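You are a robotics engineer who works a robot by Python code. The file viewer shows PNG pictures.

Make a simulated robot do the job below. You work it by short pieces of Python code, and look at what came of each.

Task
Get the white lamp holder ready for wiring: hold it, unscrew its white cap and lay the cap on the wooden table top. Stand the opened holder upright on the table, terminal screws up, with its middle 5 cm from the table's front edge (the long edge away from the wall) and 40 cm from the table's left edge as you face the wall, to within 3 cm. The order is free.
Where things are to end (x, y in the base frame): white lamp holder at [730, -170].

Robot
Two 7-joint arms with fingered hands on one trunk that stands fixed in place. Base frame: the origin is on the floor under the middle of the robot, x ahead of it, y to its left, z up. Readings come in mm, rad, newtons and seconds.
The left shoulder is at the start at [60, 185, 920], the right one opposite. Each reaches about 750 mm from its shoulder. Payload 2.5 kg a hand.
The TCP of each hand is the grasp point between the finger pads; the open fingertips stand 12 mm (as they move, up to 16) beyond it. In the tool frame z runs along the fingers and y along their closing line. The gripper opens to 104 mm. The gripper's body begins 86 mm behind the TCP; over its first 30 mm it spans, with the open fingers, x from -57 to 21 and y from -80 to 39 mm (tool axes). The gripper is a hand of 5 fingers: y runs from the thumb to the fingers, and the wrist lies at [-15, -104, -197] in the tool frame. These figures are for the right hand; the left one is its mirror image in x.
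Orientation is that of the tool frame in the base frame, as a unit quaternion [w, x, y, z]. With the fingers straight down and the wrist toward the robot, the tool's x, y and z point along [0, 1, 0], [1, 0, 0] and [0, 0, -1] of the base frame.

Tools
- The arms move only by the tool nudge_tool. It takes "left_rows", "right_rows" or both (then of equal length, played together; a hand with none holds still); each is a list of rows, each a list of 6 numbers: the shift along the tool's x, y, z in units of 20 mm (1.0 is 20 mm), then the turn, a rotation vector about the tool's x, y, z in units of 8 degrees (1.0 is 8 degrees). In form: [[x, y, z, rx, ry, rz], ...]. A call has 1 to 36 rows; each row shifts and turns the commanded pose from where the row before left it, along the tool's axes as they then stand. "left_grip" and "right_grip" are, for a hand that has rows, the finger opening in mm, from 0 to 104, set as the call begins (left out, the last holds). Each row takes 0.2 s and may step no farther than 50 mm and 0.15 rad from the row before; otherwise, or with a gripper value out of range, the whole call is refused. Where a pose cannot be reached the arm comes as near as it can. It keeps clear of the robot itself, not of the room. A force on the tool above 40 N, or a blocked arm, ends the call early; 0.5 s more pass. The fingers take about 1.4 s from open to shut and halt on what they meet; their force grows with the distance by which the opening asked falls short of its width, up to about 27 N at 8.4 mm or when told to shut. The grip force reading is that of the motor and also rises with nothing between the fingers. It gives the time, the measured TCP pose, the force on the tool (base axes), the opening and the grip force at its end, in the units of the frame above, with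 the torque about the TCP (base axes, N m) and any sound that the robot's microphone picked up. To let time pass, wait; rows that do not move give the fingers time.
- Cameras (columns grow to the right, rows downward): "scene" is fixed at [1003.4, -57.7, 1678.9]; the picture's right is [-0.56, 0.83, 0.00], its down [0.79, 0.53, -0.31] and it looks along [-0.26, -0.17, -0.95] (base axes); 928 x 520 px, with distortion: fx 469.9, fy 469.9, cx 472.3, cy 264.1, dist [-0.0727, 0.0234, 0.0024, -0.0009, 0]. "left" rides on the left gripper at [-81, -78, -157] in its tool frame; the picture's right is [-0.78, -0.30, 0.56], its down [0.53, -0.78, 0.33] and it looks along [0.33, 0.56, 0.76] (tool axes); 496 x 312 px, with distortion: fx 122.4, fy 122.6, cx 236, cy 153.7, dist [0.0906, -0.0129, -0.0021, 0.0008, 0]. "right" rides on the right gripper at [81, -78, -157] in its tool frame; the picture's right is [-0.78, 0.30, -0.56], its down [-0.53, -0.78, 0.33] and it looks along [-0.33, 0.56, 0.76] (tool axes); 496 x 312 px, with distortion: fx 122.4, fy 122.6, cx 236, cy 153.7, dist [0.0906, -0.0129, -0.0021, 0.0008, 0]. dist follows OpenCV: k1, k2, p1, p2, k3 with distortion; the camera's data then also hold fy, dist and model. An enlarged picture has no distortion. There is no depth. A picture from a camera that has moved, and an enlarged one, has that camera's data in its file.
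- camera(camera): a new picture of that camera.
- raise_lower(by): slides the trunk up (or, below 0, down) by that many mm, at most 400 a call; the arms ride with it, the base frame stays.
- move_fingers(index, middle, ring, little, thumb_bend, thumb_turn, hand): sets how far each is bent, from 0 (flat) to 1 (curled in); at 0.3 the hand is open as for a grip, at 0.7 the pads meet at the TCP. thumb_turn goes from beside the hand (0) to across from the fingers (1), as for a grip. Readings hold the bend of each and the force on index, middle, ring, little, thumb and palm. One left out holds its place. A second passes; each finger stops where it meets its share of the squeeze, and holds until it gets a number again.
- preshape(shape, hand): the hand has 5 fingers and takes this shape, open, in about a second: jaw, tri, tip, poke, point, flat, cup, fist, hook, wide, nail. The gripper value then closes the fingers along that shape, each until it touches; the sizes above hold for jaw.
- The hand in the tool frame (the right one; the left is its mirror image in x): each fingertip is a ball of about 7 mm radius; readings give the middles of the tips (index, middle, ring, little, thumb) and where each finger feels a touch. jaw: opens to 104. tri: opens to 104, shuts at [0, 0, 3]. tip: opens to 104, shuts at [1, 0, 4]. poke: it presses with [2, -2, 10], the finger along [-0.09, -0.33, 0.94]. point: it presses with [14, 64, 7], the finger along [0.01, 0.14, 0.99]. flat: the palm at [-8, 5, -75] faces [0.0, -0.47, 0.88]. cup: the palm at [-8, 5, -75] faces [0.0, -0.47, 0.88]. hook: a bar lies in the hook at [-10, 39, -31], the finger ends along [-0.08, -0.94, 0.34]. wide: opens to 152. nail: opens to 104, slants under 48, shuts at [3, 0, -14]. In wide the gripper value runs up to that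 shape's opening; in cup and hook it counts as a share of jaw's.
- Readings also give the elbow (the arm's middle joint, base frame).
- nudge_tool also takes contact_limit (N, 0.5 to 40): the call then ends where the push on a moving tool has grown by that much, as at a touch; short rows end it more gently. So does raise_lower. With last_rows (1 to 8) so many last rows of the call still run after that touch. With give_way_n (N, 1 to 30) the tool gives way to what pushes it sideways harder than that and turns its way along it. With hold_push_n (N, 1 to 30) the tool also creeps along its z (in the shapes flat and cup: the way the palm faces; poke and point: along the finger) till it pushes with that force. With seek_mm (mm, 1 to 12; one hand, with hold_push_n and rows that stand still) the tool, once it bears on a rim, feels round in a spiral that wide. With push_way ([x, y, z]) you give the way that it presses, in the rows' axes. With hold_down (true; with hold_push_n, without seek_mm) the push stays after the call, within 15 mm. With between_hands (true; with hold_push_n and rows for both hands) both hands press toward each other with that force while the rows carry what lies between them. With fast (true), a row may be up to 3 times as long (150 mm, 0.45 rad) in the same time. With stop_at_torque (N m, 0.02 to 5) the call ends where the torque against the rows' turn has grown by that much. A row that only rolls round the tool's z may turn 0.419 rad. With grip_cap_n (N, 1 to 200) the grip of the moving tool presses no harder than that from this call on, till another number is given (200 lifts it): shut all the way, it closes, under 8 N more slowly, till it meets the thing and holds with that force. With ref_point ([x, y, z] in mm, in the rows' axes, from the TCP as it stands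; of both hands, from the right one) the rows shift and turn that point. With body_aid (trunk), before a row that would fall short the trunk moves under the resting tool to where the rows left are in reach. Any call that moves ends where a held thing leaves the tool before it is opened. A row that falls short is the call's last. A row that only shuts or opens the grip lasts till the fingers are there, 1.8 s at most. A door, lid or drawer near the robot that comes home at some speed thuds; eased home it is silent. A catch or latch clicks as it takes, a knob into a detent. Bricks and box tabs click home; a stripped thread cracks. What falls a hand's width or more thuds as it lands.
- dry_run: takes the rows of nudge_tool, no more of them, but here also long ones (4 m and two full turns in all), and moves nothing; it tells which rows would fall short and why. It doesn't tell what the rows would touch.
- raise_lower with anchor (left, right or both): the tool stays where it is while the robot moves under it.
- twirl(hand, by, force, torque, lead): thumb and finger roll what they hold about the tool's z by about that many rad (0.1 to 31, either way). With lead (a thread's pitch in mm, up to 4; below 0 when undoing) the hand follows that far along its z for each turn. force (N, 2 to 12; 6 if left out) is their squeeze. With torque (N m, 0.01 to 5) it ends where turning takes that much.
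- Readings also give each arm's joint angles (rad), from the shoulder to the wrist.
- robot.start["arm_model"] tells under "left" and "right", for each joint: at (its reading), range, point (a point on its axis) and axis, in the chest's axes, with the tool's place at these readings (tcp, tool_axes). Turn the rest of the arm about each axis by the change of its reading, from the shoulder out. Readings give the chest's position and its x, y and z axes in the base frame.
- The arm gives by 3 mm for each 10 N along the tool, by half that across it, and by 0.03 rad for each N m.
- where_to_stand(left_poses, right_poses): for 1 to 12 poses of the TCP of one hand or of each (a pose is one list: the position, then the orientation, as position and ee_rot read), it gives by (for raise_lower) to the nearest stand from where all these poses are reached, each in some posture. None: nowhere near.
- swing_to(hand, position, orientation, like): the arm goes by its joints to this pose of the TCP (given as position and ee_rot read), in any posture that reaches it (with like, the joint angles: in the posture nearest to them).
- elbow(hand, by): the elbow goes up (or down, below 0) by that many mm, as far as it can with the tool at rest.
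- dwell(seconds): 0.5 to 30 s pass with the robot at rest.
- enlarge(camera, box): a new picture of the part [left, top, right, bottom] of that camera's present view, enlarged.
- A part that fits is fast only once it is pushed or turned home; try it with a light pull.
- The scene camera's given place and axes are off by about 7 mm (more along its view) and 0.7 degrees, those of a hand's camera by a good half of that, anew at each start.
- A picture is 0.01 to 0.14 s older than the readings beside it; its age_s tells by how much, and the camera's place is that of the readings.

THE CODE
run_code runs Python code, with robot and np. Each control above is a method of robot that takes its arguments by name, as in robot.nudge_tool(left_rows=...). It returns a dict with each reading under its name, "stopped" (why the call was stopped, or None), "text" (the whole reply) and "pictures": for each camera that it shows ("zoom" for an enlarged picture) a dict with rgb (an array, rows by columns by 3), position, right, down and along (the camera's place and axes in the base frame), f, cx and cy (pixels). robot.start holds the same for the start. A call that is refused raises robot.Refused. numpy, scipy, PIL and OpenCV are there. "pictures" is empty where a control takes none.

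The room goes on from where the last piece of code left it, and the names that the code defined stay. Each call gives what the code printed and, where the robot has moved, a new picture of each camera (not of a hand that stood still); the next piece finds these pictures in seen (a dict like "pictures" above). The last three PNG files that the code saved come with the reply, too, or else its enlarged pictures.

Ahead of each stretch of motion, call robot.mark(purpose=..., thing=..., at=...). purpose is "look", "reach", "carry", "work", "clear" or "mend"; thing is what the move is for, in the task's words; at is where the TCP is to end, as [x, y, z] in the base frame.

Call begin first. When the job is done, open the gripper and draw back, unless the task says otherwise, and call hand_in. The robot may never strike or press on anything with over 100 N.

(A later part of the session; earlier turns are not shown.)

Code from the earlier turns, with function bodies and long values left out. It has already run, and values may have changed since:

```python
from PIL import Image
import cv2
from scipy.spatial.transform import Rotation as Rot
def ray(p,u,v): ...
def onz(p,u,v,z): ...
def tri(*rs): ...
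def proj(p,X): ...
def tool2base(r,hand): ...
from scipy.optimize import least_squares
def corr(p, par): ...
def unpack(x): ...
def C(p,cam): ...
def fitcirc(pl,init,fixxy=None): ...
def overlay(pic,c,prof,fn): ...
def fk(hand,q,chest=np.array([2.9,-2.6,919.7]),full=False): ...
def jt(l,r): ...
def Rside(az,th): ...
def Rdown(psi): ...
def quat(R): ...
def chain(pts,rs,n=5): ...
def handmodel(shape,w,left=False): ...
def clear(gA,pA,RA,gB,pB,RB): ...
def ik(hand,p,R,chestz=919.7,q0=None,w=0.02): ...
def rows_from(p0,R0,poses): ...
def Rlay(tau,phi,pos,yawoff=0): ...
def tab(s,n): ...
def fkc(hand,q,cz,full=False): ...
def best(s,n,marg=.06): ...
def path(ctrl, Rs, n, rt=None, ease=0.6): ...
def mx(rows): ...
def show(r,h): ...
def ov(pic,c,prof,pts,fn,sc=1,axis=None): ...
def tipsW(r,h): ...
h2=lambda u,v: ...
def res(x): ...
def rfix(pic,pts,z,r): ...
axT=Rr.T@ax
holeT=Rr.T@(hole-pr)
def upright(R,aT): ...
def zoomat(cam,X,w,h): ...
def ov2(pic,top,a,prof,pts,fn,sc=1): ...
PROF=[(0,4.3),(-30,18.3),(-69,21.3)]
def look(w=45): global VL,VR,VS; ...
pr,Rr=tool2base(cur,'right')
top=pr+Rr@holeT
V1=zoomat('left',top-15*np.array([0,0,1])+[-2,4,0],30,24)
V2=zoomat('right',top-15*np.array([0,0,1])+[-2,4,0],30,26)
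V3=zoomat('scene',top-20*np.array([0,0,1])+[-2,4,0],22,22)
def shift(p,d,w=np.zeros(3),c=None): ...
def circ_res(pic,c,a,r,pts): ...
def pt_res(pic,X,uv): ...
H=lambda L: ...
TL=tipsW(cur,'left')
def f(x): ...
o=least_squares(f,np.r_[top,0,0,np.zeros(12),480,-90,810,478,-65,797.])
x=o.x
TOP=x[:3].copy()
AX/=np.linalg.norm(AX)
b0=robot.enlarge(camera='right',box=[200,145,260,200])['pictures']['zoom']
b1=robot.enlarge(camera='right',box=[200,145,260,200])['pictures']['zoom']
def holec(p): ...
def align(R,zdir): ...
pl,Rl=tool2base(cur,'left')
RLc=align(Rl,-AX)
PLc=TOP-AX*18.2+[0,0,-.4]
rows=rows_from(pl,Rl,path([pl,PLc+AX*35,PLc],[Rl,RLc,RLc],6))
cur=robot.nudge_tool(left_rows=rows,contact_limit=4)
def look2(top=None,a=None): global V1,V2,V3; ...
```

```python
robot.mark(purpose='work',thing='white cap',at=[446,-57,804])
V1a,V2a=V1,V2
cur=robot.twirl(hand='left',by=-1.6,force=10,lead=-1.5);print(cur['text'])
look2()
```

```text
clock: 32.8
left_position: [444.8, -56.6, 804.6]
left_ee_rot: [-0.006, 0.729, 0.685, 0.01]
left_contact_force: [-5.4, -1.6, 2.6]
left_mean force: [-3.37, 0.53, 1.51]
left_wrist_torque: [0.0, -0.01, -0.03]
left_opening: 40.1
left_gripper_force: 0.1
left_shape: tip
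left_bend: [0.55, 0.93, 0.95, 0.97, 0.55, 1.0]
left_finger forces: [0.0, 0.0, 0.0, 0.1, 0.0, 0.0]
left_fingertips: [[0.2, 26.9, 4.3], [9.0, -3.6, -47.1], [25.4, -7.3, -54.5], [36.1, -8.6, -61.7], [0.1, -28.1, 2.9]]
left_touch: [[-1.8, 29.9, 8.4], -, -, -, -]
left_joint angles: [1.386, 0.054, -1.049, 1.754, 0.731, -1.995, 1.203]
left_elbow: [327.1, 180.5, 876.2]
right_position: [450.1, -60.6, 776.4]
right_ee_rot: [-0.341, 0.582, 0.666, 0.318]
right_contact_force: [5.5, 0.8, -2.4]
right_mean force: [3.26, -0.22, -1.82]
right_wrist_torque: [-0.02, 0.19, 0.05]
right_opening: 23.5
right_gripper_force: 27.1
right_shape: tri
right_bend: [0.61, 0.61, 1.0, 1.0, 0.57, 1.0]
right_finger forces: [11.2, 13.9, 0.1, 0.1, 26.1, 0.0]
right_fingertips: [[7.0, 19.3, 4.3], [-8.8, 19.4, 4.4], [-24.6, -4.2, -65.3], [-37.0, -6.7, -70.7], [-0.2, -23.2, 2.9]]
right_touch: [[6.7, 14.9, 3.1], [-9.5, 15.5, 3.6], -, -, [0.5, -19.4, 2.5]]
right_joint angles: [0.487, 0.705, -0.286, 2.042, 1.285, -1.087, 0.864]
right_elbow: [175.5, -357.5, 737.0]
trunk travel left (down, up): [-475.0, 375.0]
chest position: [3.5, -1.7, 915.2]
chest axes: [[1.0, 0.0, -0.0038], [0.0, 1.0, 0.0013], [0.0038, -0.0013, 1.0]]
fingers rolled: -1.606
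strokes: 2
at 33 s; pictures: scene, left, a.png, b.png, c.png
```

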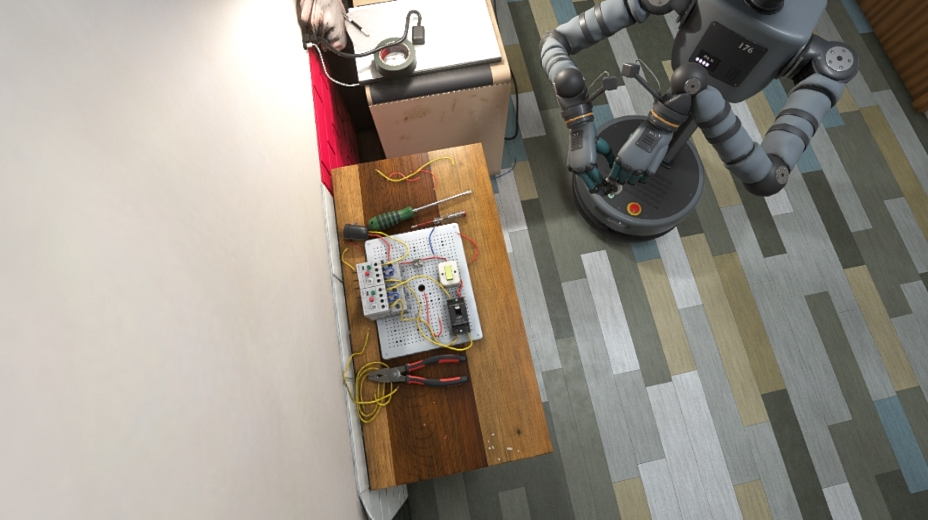

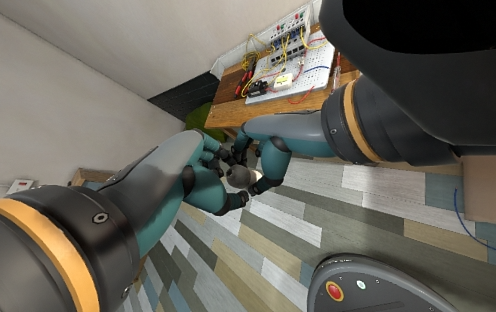

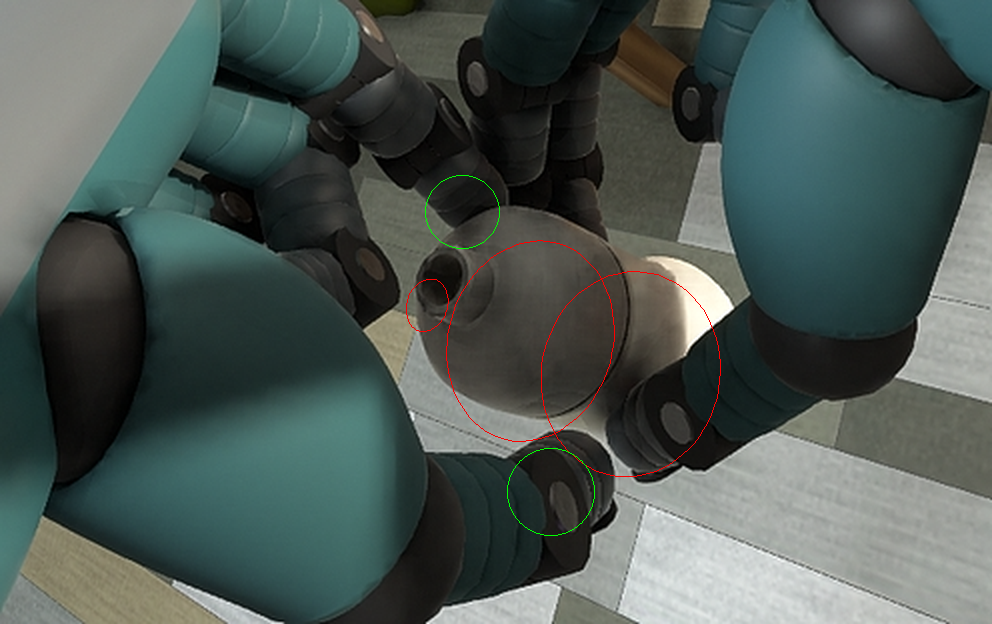

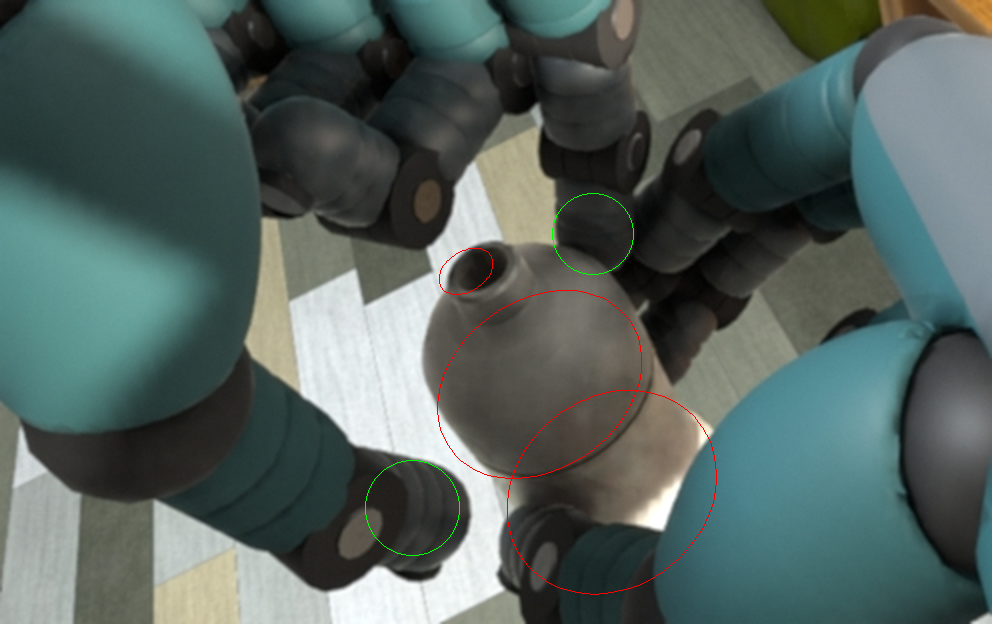

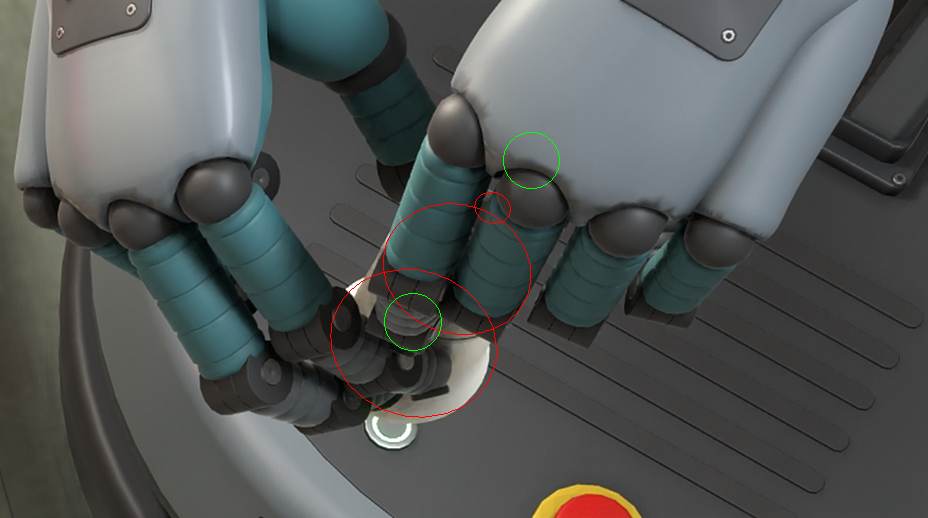

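```python
def psi_of(R): return np.degrees(np.arctan2(R[1,1],R[0,1]))
def RLpsi(psi,a=None): return align(Rdown(psi),-(AX if a is None else a))
pl,Rl=tool2base(cur,'left');print(psi_of(Rl))
Pc=np.array([446.3,-57.0,804.2])
p1=[(pl+[0,0,3],RLpsi(-6)),(pl+[0,0,7],RLpsi(-12))]
p2=[(pl+[0,0,9],RLpsi(-20))]+[(pl*(1-t)+Pc*t+[0,0,h],RLpsi(ps_)) for t,h,ps_ in ((.1,10,-28),(.2,10,-36),(.3,10,-44),(.4,9,-52),(.5,8,-60),(.6,6,-68),(.7,5,-76),(.8,4,-84),(.9,3,-92),(1,2,-100),(1,1,-108),(1,0,-116),(1,0,-124),(1,0,-130),(1,0,-133))]
rows=rows_from(pl,Rl,p1+p2);print(mx(rows))
print(robot.dry_run(left_rows=rows)['text'])
for d_ in (-140,-133,-120,-70,-60,-50):
    pr,Rr=tool2base(cur,'right');print(d_,clear(handmodel('tri',27),pr,Rr,handmodel('tip',48,True),Pc,RLpsi(d_)))
```

```text
-3.5678706494859225
(np.float64(4.0), np.float64(0.14))
every row is in reach
left fingertips at the last pose, as now bent (base frame): [[429.0, -77.0, 799.0], [456.0, -62.0, 851.0], [470.0, -71.0, 859.0], [479.0, -77.0, 866.0], [467.0, -37.0, 802.0]]
-140 [(-3, 'thumb', 'index'), (9, 'palm', 'little'), (10, 'index', 'thumb')]
-133 [(-4, 'thumb', 'index'), (8, 'palm', 'little'), (9, 'index', 'little')]
-120 [(-1, 'thumb', 'index'), (8, 'index', 'little'), (11, 'palm', 'little')]
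-70 [(9, 'index', 'middle'), (10, 'index', 'index'), (11, 'palm', 'index')]
-60 [(5, 'index', 'index'), (8, 'index', 'middle'), (10, 'palm', 'index')]
-50 [(1, 'index', 'index'), (9, 'index', 'middle'), (12, 'palm', 'index')]
at 33 s; pictures: scene
```

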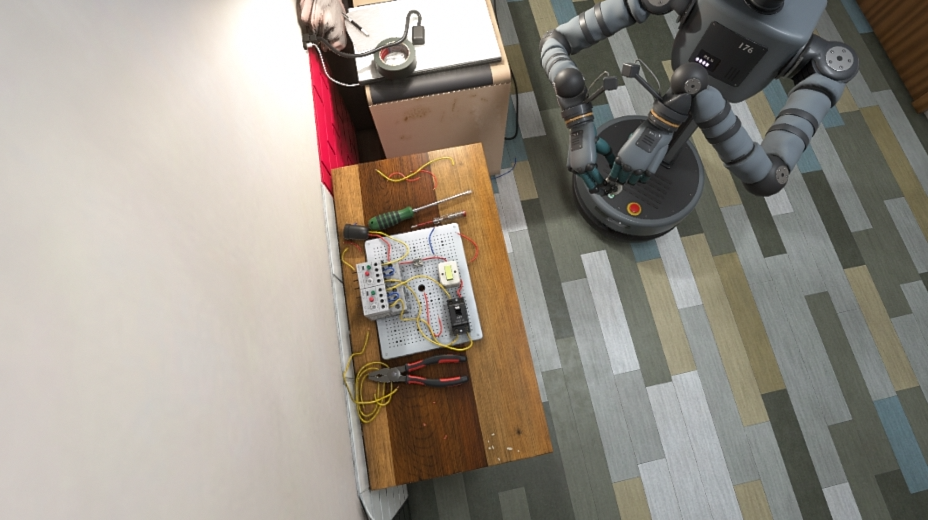

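```python
Pc=np.array([446.3,-57.0,806.0])
robot.mark(purpose='work',thing='white cap',at=[float(v) for v in Pc])
p1=[(pl+[0,0,4],RLpsi(-4.5)),(pl+[0,0,9],RLpsi(-9))]
p2=[(pl*(1-t)+Pc*t+[0,0,h],RLpsi(ps_)) for t,h,ps_ in ((0,11,-15),(.1,12,-23),(.2,12,-31),(.3,12,-39),(.4,10,-47),(.5,9,-55),(.6,7,-63),(.7,5,-71),(.8,4,-79),(.9,3,-87),(1,2,-95),(1,1,-103),(1,0,-111),(1,0,-119),(1,0,-125),(1,0,-128))]
rows=rows_from(pl,Rl,p1+p2)
cur=robot.nudge_tool(left_rows=rows[:2]);show(cur,'left')
cur=robot.nudge_tool(left_rows=rows[2:],left_grip=47);show(cur,'left');show(cur,'right')
look2()
```

```text
{'position': [447.1, -57.2, 812.7], 'ee_rot': [-0.006, 0.757, 0.653, 0.012], 'contact_force': [0.7, 0.7, -0.1], 'wrist_torque': [-0.01, -0.02, 0.03], 'opening': 54.4, 'gripper_force': 0.0, 'shape': 'tip', 'bend': [0.46, 0.93, 0.95, 0.97, 0.53, 1.0], 'finger forces': [0.0, 0.0, 0.0, 0.1, 0.0, 0.0], 'fingertips': [[0.9, 37.0, 5.0], [9.0, -3.6, -47.1], [25.4, -7.3, -54.5], [36.1, -8.6, -61.7], [0.1, -28.1, 2.9]], 'touch': [[-3.6, 36.8, 8.7], None, None, None, None], 'joint angles': [1.45, 0.113, -1.098, 1.765, 0.836, -1.897, 1.173], 'elbow': [329.5, 199.5, 894.1]} stopped: None clock 33.9 [2.8, -1.8, 918.9]
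{'position': [447.5, -57.3, 805.5], 'ee_rot': [-0.012, 0.945, -0.326, 0.0], 'contact_force': [0.6, 0.0, -0.1], 'wrist_torque': [0.03, -0.01, 0.03], 'opening': 46.3, 'gripper_force': 0.0, 'shape': 'tip', 'bend': [0.52, 0.93, 0.95, 0.97, 0.53, 1.0], 'finger forces': [0.1, 0.1, 0.0, 0.0, 0.1, 0.0], 'fingertips': [[-0.1, 30.2, 4.2], [9.0, -3.6, -47.1], [25.4, -7.3, -54.5], [36.1, -8.6, -61.7], [-0.4, -30.8, 2.3]], 'touch': [[-4.0, 36.4, 8.7], None, None, None, None], 'joint angles': [1.553, -0.009, -1.054, 0.826, 1.827, -1.806, -1.281], 'elbow': [330.6, 165.8, 925.5]} stopped: None clock 37.7 [2.7, -1.8, 921.0]
{'position': [448.4, -57.9, 775.5], 'ee_rot': [-0.34, 0.58, 0.667, 0.32], 'contact_force': [-0.4, 1.0, 0.0], 'wrist_torque': [0.01, -0.01, -0.03], 'opening': 23.2, 'gripper_force': 26.8, 'shape': 'tri', 'bend': [0.61, 0.61, 1.0, 1.0, 0.58, 1.0], 'finger forces': [13.3, 13.4, 0.0, 0.0, 27.6, 0.0], 'fingertips': [[6.9, 18.0, 4.3], [-8.8, 19.4, 4.4], [-24.6, -4.2, -65.3], [-37.0, -6.7, -70.7], [-1.0, -24.4, 2.3]], 'touch': [[7.2, 15.2, 2.8], [-10.2, 15.6, 4.1], None, None, [-1.2, -19.0, 3.3]], 'joint angles': [0.469, 0.702, -0.284, 2.047, 1.279, -1.077, 0.852], 'elbow': [173.7, -358.0, 740.8]} stopped: None clock 37.7 [2.7, -1.8, 921.0]
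at 38 s; pictures: scene, left, a.png, b.png, c.png
```

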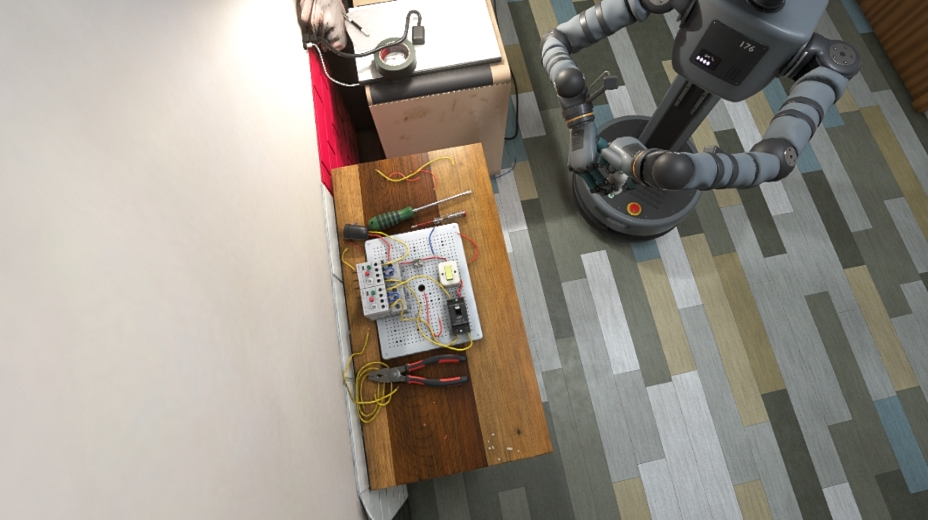

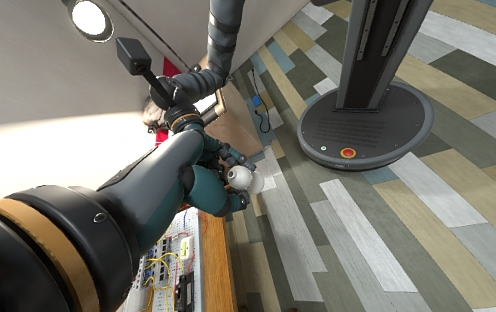

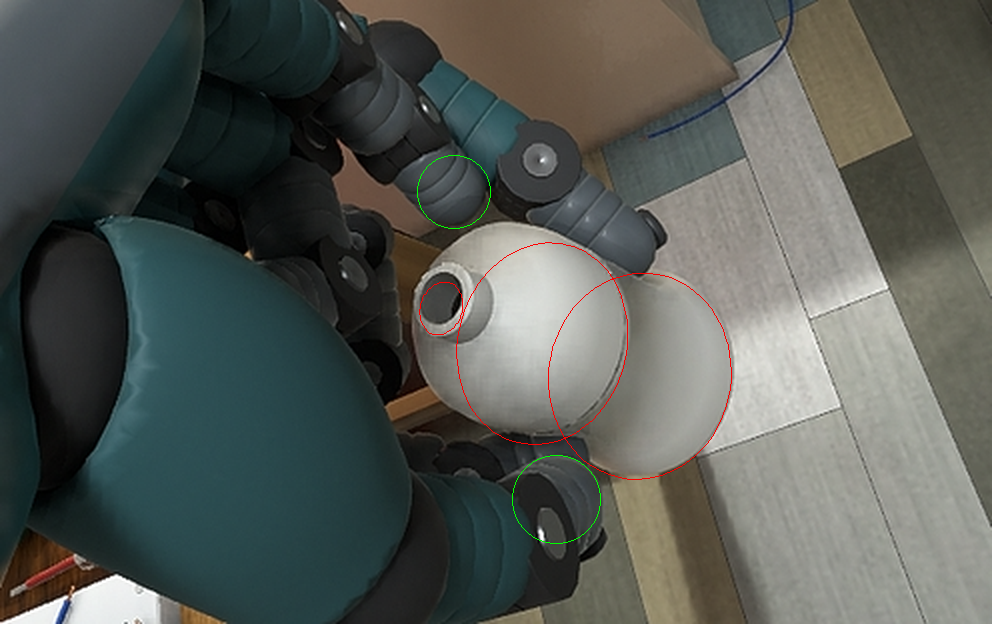

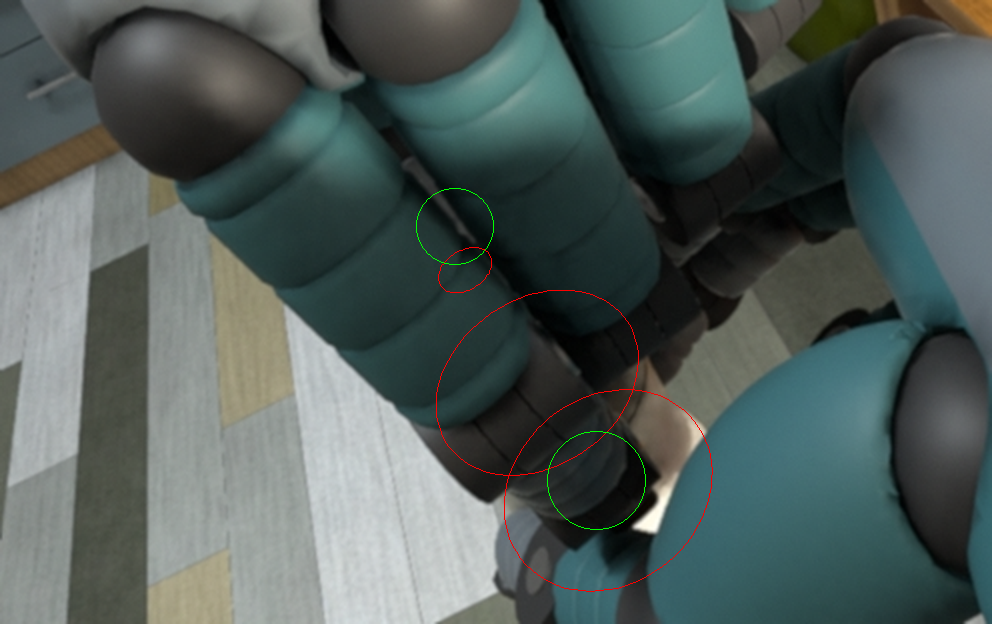

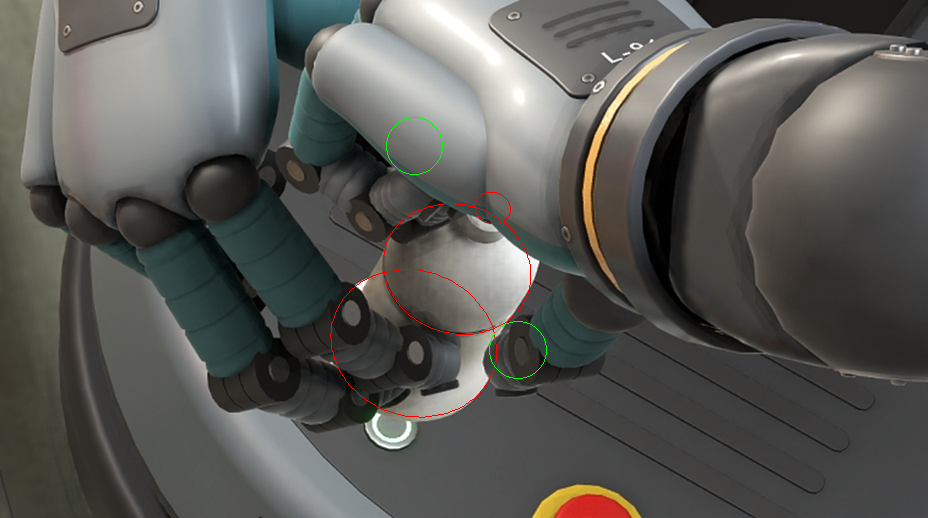

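```python
robot.mark(purpose='work',thing='white cap',at=[447,-57,806])
cur=robot.nudge_tool(left_rows=[[0]*6],left_grip=0,grip_cap_n=12);show(cur,'left');print(cur['right_contact_force'],cur['right_finger forces'])
prof_=np.array([.08,.16,.2,.2,.2,.16]);prof_/=prof_.sum()
if cur['stopped'] is None and 30<cur['left_opening']<39 and np.linalg.norm(cur['left_contact_force'])<8:
    cur=robot.nudge_tool(left_rows=[[0,0,0,0,0,float(-72/8*k)] for k in prof_],hold_push_n=2,push_way=[0,0,-1]);print(cur['text'])
look2()
```

```text
{'position': [447.1, -57.4, 805.6], 'ee_rot': [-0.012, 0.945, -0.326, 0.0], 'contact_force': [-0.8, -1.1, -0.7], 'mean force': [0.18, -0.34, 0.2], 'wrist_torque': [-0.02, 0.05, 0.03], 'opening': 28.1, 'gripper_force': 12.5, 'shape': 'tip', 'bend': [0.58, 0.96, 0.98, 0.99, 0.6, 1.0], 'finger forces': [11.9, 0.1, 0.0, 0.0, 11.2, 0.1], 'fingertips': [[-0.3, 22.2, 3.3], [8.3, -3.3, -52.5], [25.4, -7.6, -60.2], [35.9, -8.2, -66.0], [-0.1, -20.3, 2.7]], 'touch': [[0.9, 16.5, 4.4], None, None, None, [0.9, -16.0, 3.5]], 'joint angles': [1.552, -0.009, -1.054, 0.827, 1.827, -1.806, -1.278], 'elbow': [330.6, 165.8, 925.5]} stopped: None clock 39.2 [2.6, -1.8, 921.0]
[-0.3, 0.8, 0.3] [13.5, 13.5, 0.0, 0.1, 27.4, 0.0]
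at 39 s; pictures: scene, left, a.png, b.png, c.png
```

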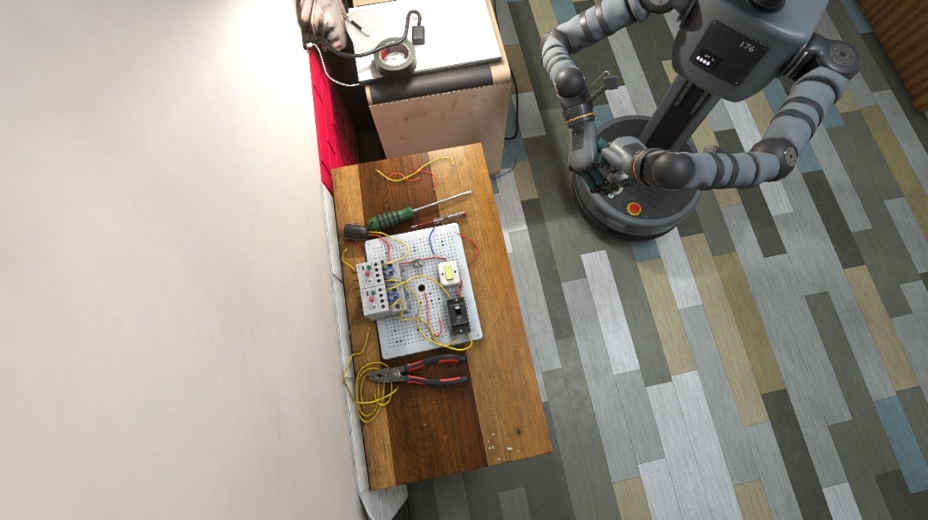

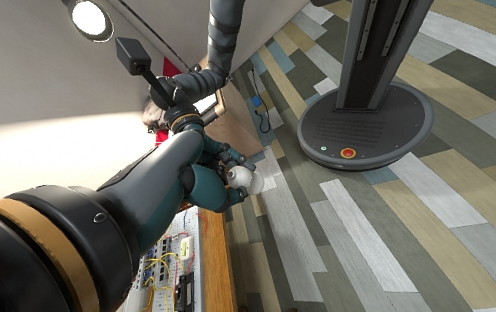

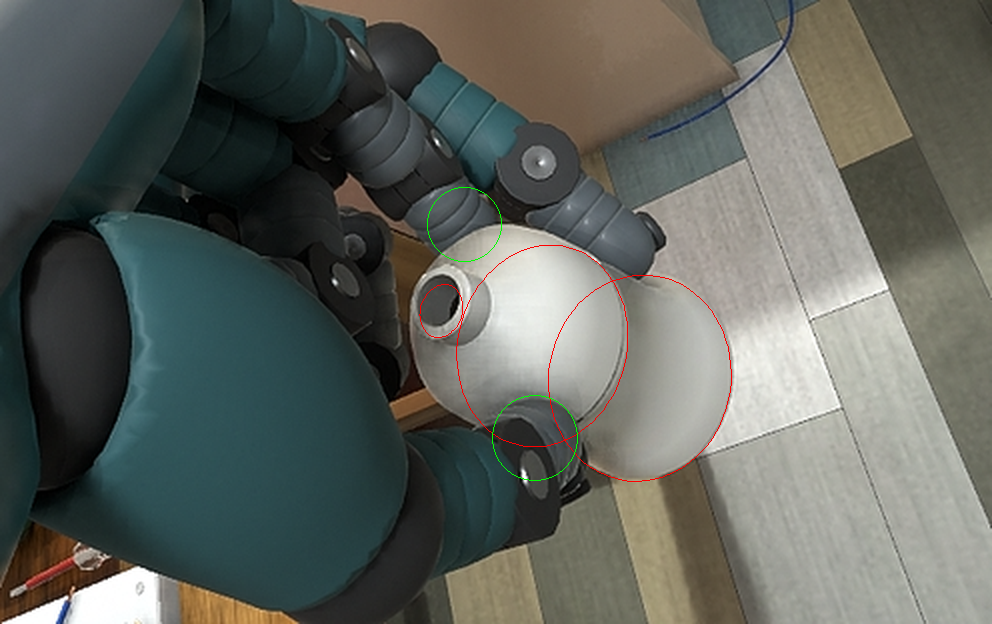

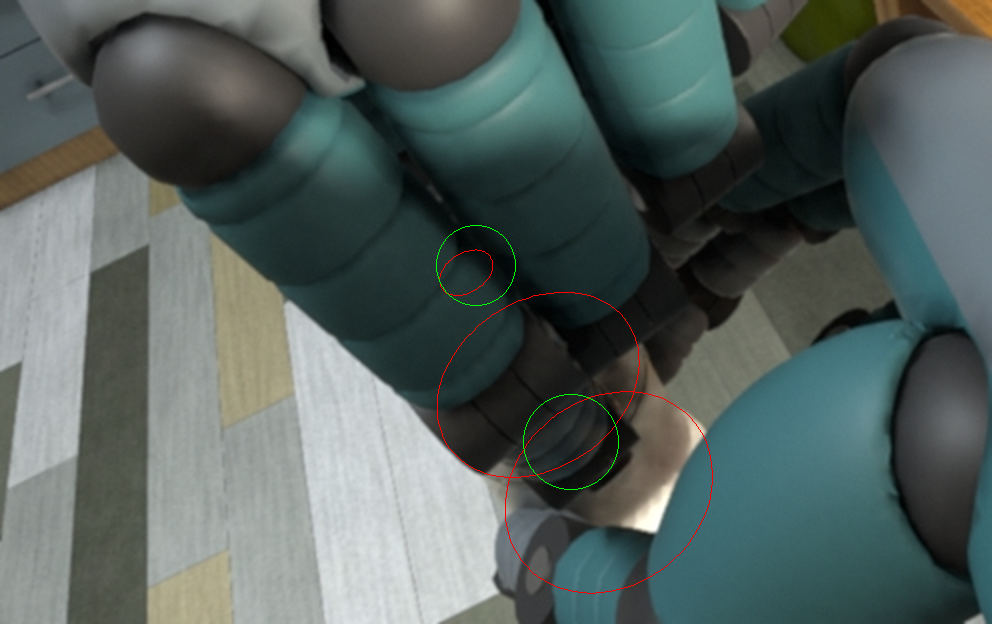

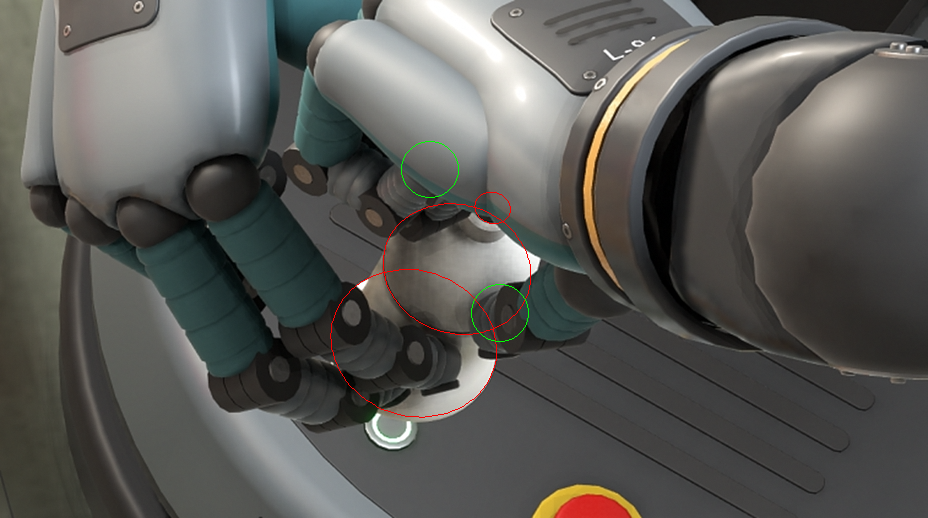

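```python
cur=robot.nudge_tool(left_rows=[[0,0,0,0,0,float(-72/8*k)] for k in prof_],hold_push_n=2,push_way=[0,0,-1]);print(cur['text'])
look2()
```

```text
clock: 40.8
left_position: [448.0, -58.1, 807.0]
left_ee_rot: [-0.009, 0.955, 0.296, 0.009]
left_contact_force: [-1.4, 0.3, -1.7]
left_wrist_torque: [0.01, 0.06, 0.02]
left_opening: 28.8
left_gripper_force: 11.6
left_shape: tip
left_bend: [0.59, 1.0, 1.0, 1.0, 0.59, 1.0]
left_finger forces: [10.1, 0.0, 0.1, 0.0, 11.4, 0.0]
left_fingertips: [[0.8, 20.9, 4.4], [8.0, -1.3, -58.8], [24.8, -4.2, -65.6], [37.4, -5.8, -69.7], [0.2, -21.7, 2.7]]
left_touch: [[-1.6, 16.5, 4.1], -, -, -, [0.2, -16.5, 2.6]]
left_joint angles: [1.48, 0.333, -1.129, 1.696, 1.293, -1.395, 0.326]
left_elbow: [320.7, 258.2, 904.9]
right_position: [447.8, -59.7, 776.9]
right_ee_rot: [-0.34, 0.58, 0.667, 0.32]
right_contact_force: [1.1, -0.5, 2.0]
right_wrist_torque: [0.0, 0.0, 0.01]
right_opening: 23.2
right_gripper_force: 27.0
right_shape: tri
right_bend: [0.61, 0.61, 1.0, 1.0, 0.58, 1.0]
right_finger forces: [14.1, 13.2, 0.0, 0.0, 27.2, 0.0]
right_fingertips: [[6.9, 18.0, 4.3], [-8.8, 19.4, 4.4], [-24.6, -4.2, -65.3], [-37.0, -6.7, -70.7], [-1.0, -24.4, 2.3]]
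right_touch: [[8.4, 15.2, 2.8], [-10.4, 14.8, 4.6], -, -, [-1.4, -18.4, 3.3]]
right_joint angles: [0.473, 0.703, -0.283, 2.044, 1.285, -1.079, 0.85]
right_elbow: [173.3, -352.4, 739.6]
left joints allow a turn about the tool's z of: [1.571, -2.094]
trunk travel left (down, up): [-475.0, 375.0]
chest position: [2.3, -1.5, 921.0]
chest axes: [[1.0, 0.0, -0.0038], [0.0, 1.0, 0.001], [0.0038, -0.001, 1.0]]
at 41 s; pictures: scene, left, a.png, b.png, c.png
```

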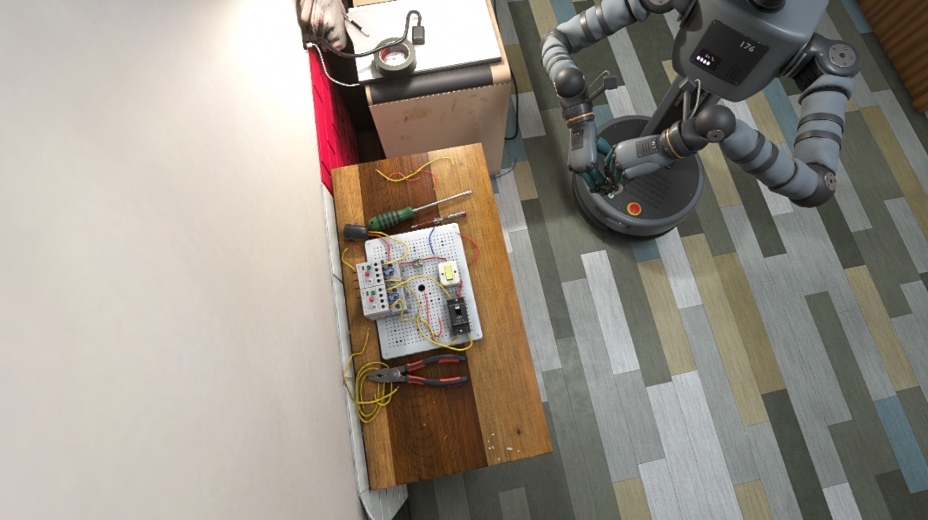

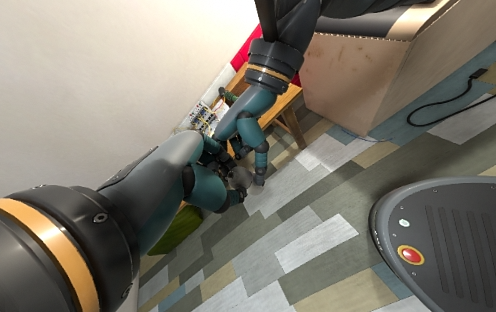

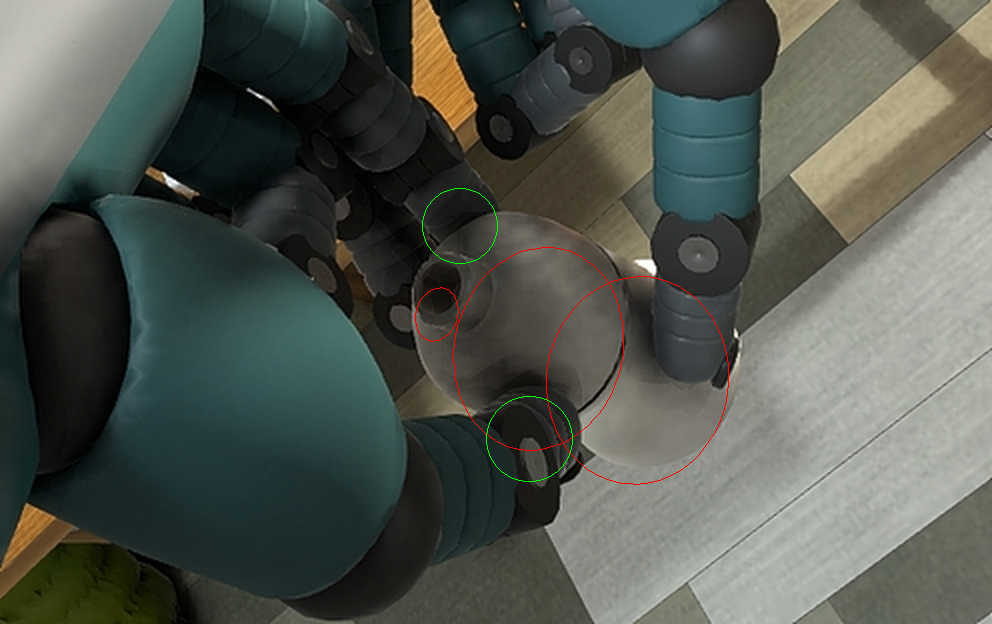

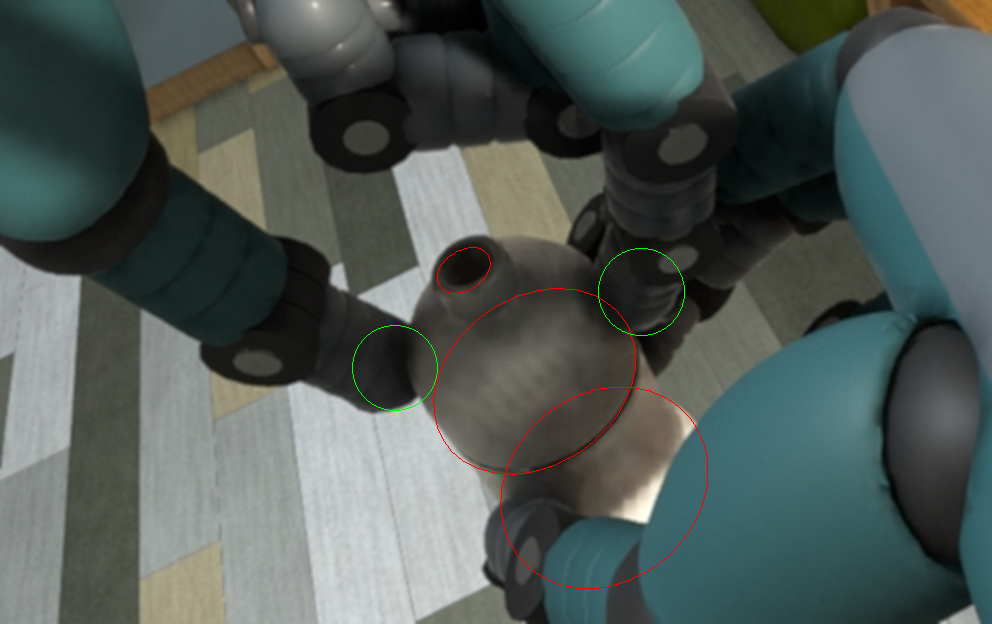

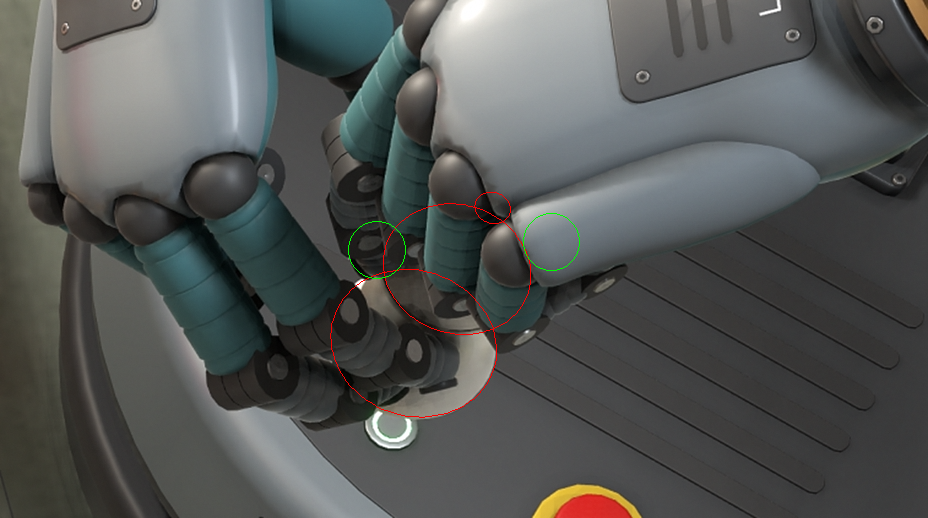

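```python
nst=1
def stroke():
    global cur,nst
    pl,Rl=tool2base(cur,'left');ps0=psi_of(Rl)
    tgt=np.array([446.8,-57.4,805.3+0.35*nst])
    cs=np.cumsum(prof_)
    ps=[(pl,Rl)]+[(pl*(1-c)+tgt*c,RLpsi(ps0+(-128-ps0)*c)) for c in cs]
    rows=rows_from(pl,Rl,ps);rows[0]=[0]*6
    robot.mark(purpose='work',thing='white cap',at=[float(v) for v in tgt])
    cur=robot.nudge_tool(left_rows=rows,left_grip=45)
    print('back',cur['left_position'],cur['left_contact_force'],cur['stopped'])
    if cur['stopped'] or np.linalg.norm(cur['left_contact_force'])>3: return 'odd'
    cur=robot.nudge_tool(left_rows=[[0]*6],left_grip=0,grip_cap_n=12)
    print('grip',cur['left_opening'],cur['left_fingertips'][0],cur['left_fingertips'][4],cur['left_mean force'])
    if cur['stopped'] or not 25<cur['left_opening']<36 or np.linalg.norm(cur['left_mean force'])>5: return 'odd'
    z0=cur['left_position'][2]-cur['right_position'][2]
    cur=robot.nudge_tool(left_rows=[[0,0,0,0,0,float(-74/8*k)] for k in prof_],hold_push_n=2,push_way=[0,0,-1]);nst+=1
    dz=cur['left_position'][2]-cur['right_position'][2]-z0
    print('turn',nst,cur['left_position'],round(dz,1),cur['left_contact_force'],cur['left_opening'],cur['right_opening'],cur['right_finger forces'],cur['stopped'],cur.get('sound'))
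    if cur['stopped'] or np.linalg.norm(cur['left_contact_force'])>6: return 'odd'
    if dz>2.2 or cur['left_contact_force'][2]>-0.9: return 'maybe off'
for k in range(2):
    st=stroke()
    if st: print(st);break
look2()
```

```text
back [446.6, -57.7, 807.0] [0.0, -0.1, -0.2] None
grip 29.6 [-0.6, 20.9, 3.7] [-0.6, -22.3, 2.5] [0.0, -0.42, 0.09]
turn 2 [446.3, -56.5, 809.2] 1.7 [1.7, -0.1, -3.1] 29.1 23.1 [13.3, 12.5, 0.0, 0.0, 28.6, 0.0] None None
back [446.7, -57.7, 807.1] [1.1, 0.1, 0.9] None
grip 26.9 [-1.2, 19.7, 3.9] [0.1, -23.1, 2.9] [0.15, -0.09, 0.29]
turn 3 [445.0, -57.3, 807.1] 0.0 [1.8, -1.0, -0.7] 26.9 23.5 [12.5, 13.1, 0.0, 0.1, 28.4, 0.0] None None
maybe off
at 54 s; pictures: scene, a.png, b.png, c.png
```

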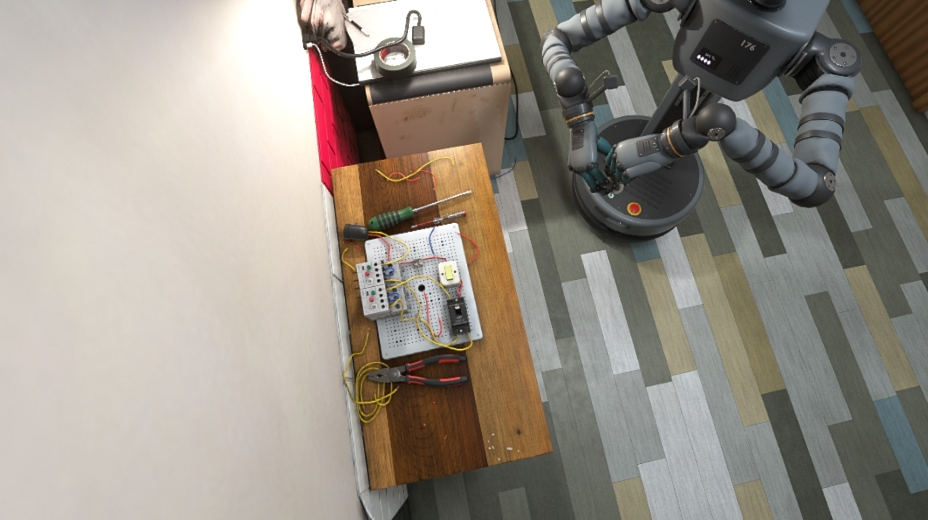

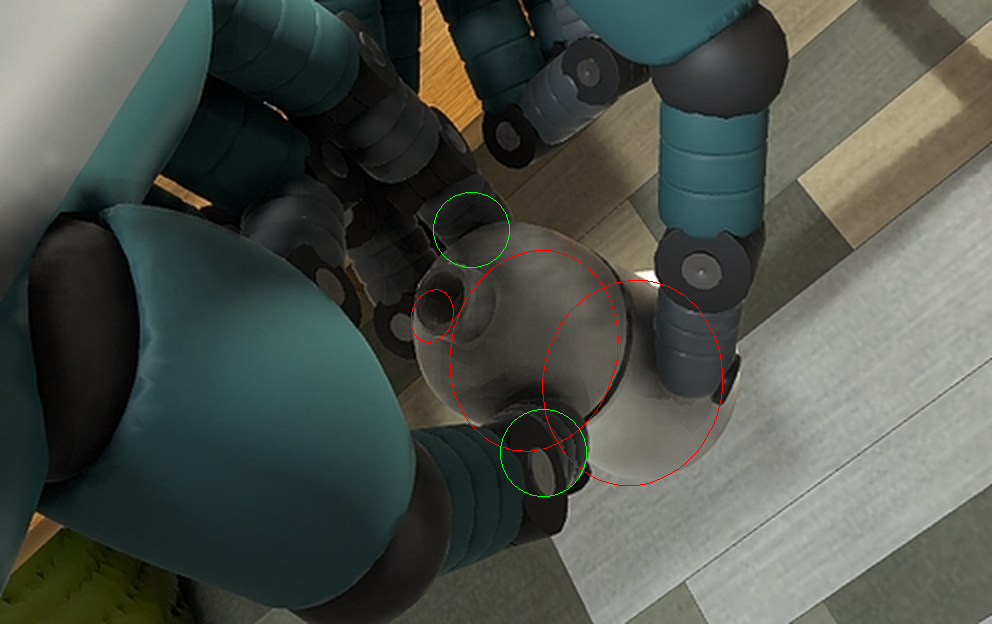

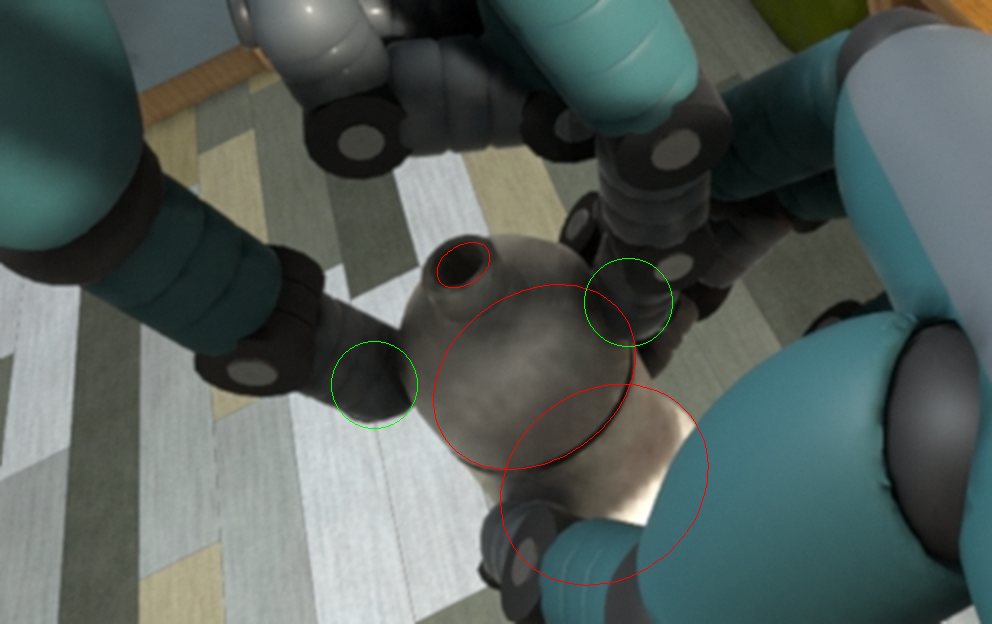

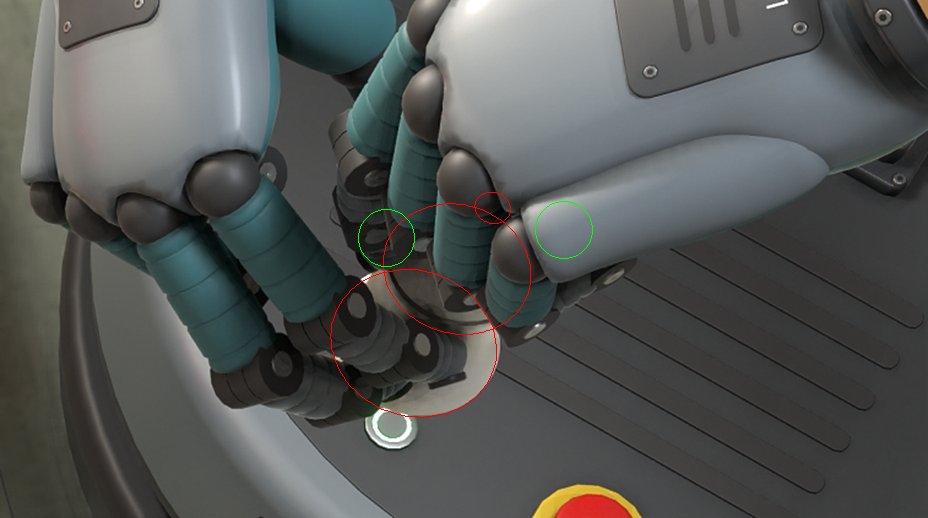

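```python
cur=robot.dwell(seconds=0.5);print(cur['left_mean force'],cur['right_mean force'],cur['left_position'],cur['right_position'],cur['left_touch'])
```

```text
[1.98, 0.37, -1.65] [-1.95, -0.04, 2.57] [445.3, -57.1, 807.2] [448.2, -59.0, 777.2] [[-1.7, 15.4, 4.1], None, None, None, [0.4, -17.1, 2.6]]
at 55 s; pictures: scene
```

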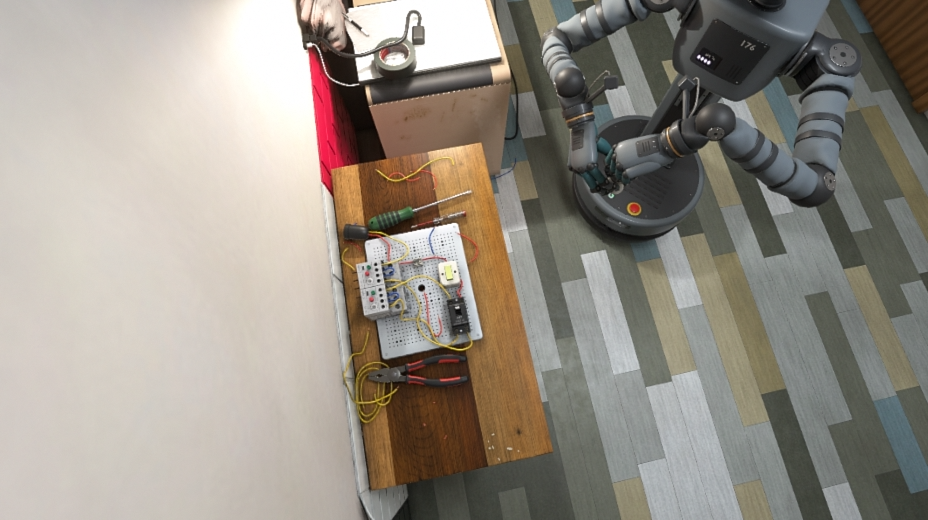

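```python
def stroke():
    global cur,nst
    pl,Rl=tool2base(cur,'left');ps0=psi_of(Rl);pr=np.array(cur['right_position'])
    tgt=np.array([447.3,-57.4,804.3+0.3*nst])
    cs=np.cumsum(prof_)
    ps=[(pl,Rl)]+[(pl*(1-c)+tgt*c,RLpsi(ps0+(-128-ps0)*c)) for c in cs]
    rows=rows_from(pl,Rl,ps);rows[0]=[0]*6
    robot.mark(purpose='work',thing='white cap',at=[float(v) for v in tgt])
    cur=robot.nudge_tool(left_rows=rows,left_grip=45)
    print('back',cur['left_position'],cur['right_position'],cur['left_contact_force'],cur['stopped'])
    if cur['stopped'] or np.linalg.norm(cur['left_contact_force'])>3: return 'odd'
    cur=robot.nudge_tool(left_rows=[[0]*6],left_grip=0,grip_cap_n=12)
    print('grip',cur['left_opening'],cur['left_fingertips'][0],cur['left_fingertips'][4],cur['left_mean force'])
    if cur['stopped'] or not 25<cur['left_opening']<36 or np.linalg.norm(cur['left_mean force'])>5: return 'odd'
    z0=cur['left_position'][2]-cur['right_position'][2]
    cur=robot.nudge_tool(left_rows=[[0,0,0,0,0,float(-74/8*k)] for k in prof_],hold_push_n=2,push_way=[0,0,-1]);nst+=1
    dz=cur['left_position'][2]-cur['right_position'][2]-z0
    pull=(cur['right_contact_force'][2]-cur['left_contact_force'][2])/2
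    print('turn',nst,cur['left_position'],round(dz,1),round(pull,1),cur['left_contact_force'],cur['left_opening'],cur['right_opening'],cur['right_finger forces'],cur['stopped'],[ (k,v) for k,v in cur.items() if 'sound' in k])
    if cur['stopped'] or np.linalg.norm(cur['left_contact_force'])>6: return 'odd'
    if dz>2.5 or pull<0.9: return 'maybe off'
for k in range(3):
    st=stroke()
    if st: print(st);break
look2()
```

```text
back [447.7, -58.3, 806.2] [448.2, -58.7, 776.5] [-0.8, 0.2, -0.5] None
grip 26.8 [0.4, 19.5, 3.8] [-0.1, -23.2, 3.3] [-0.35, -0.06, 0.17]
turn 4 [447.0, -58.9, 807.8] 3.2 2.9 [0.5, 1.2, -2.9] 26.1 23.0 [13.6, 13.3, 0.0, 0.0, 28.2, 0.1] None []
maybe off
at 61 s; pictures: scene, a.png, b.png, c.png
```

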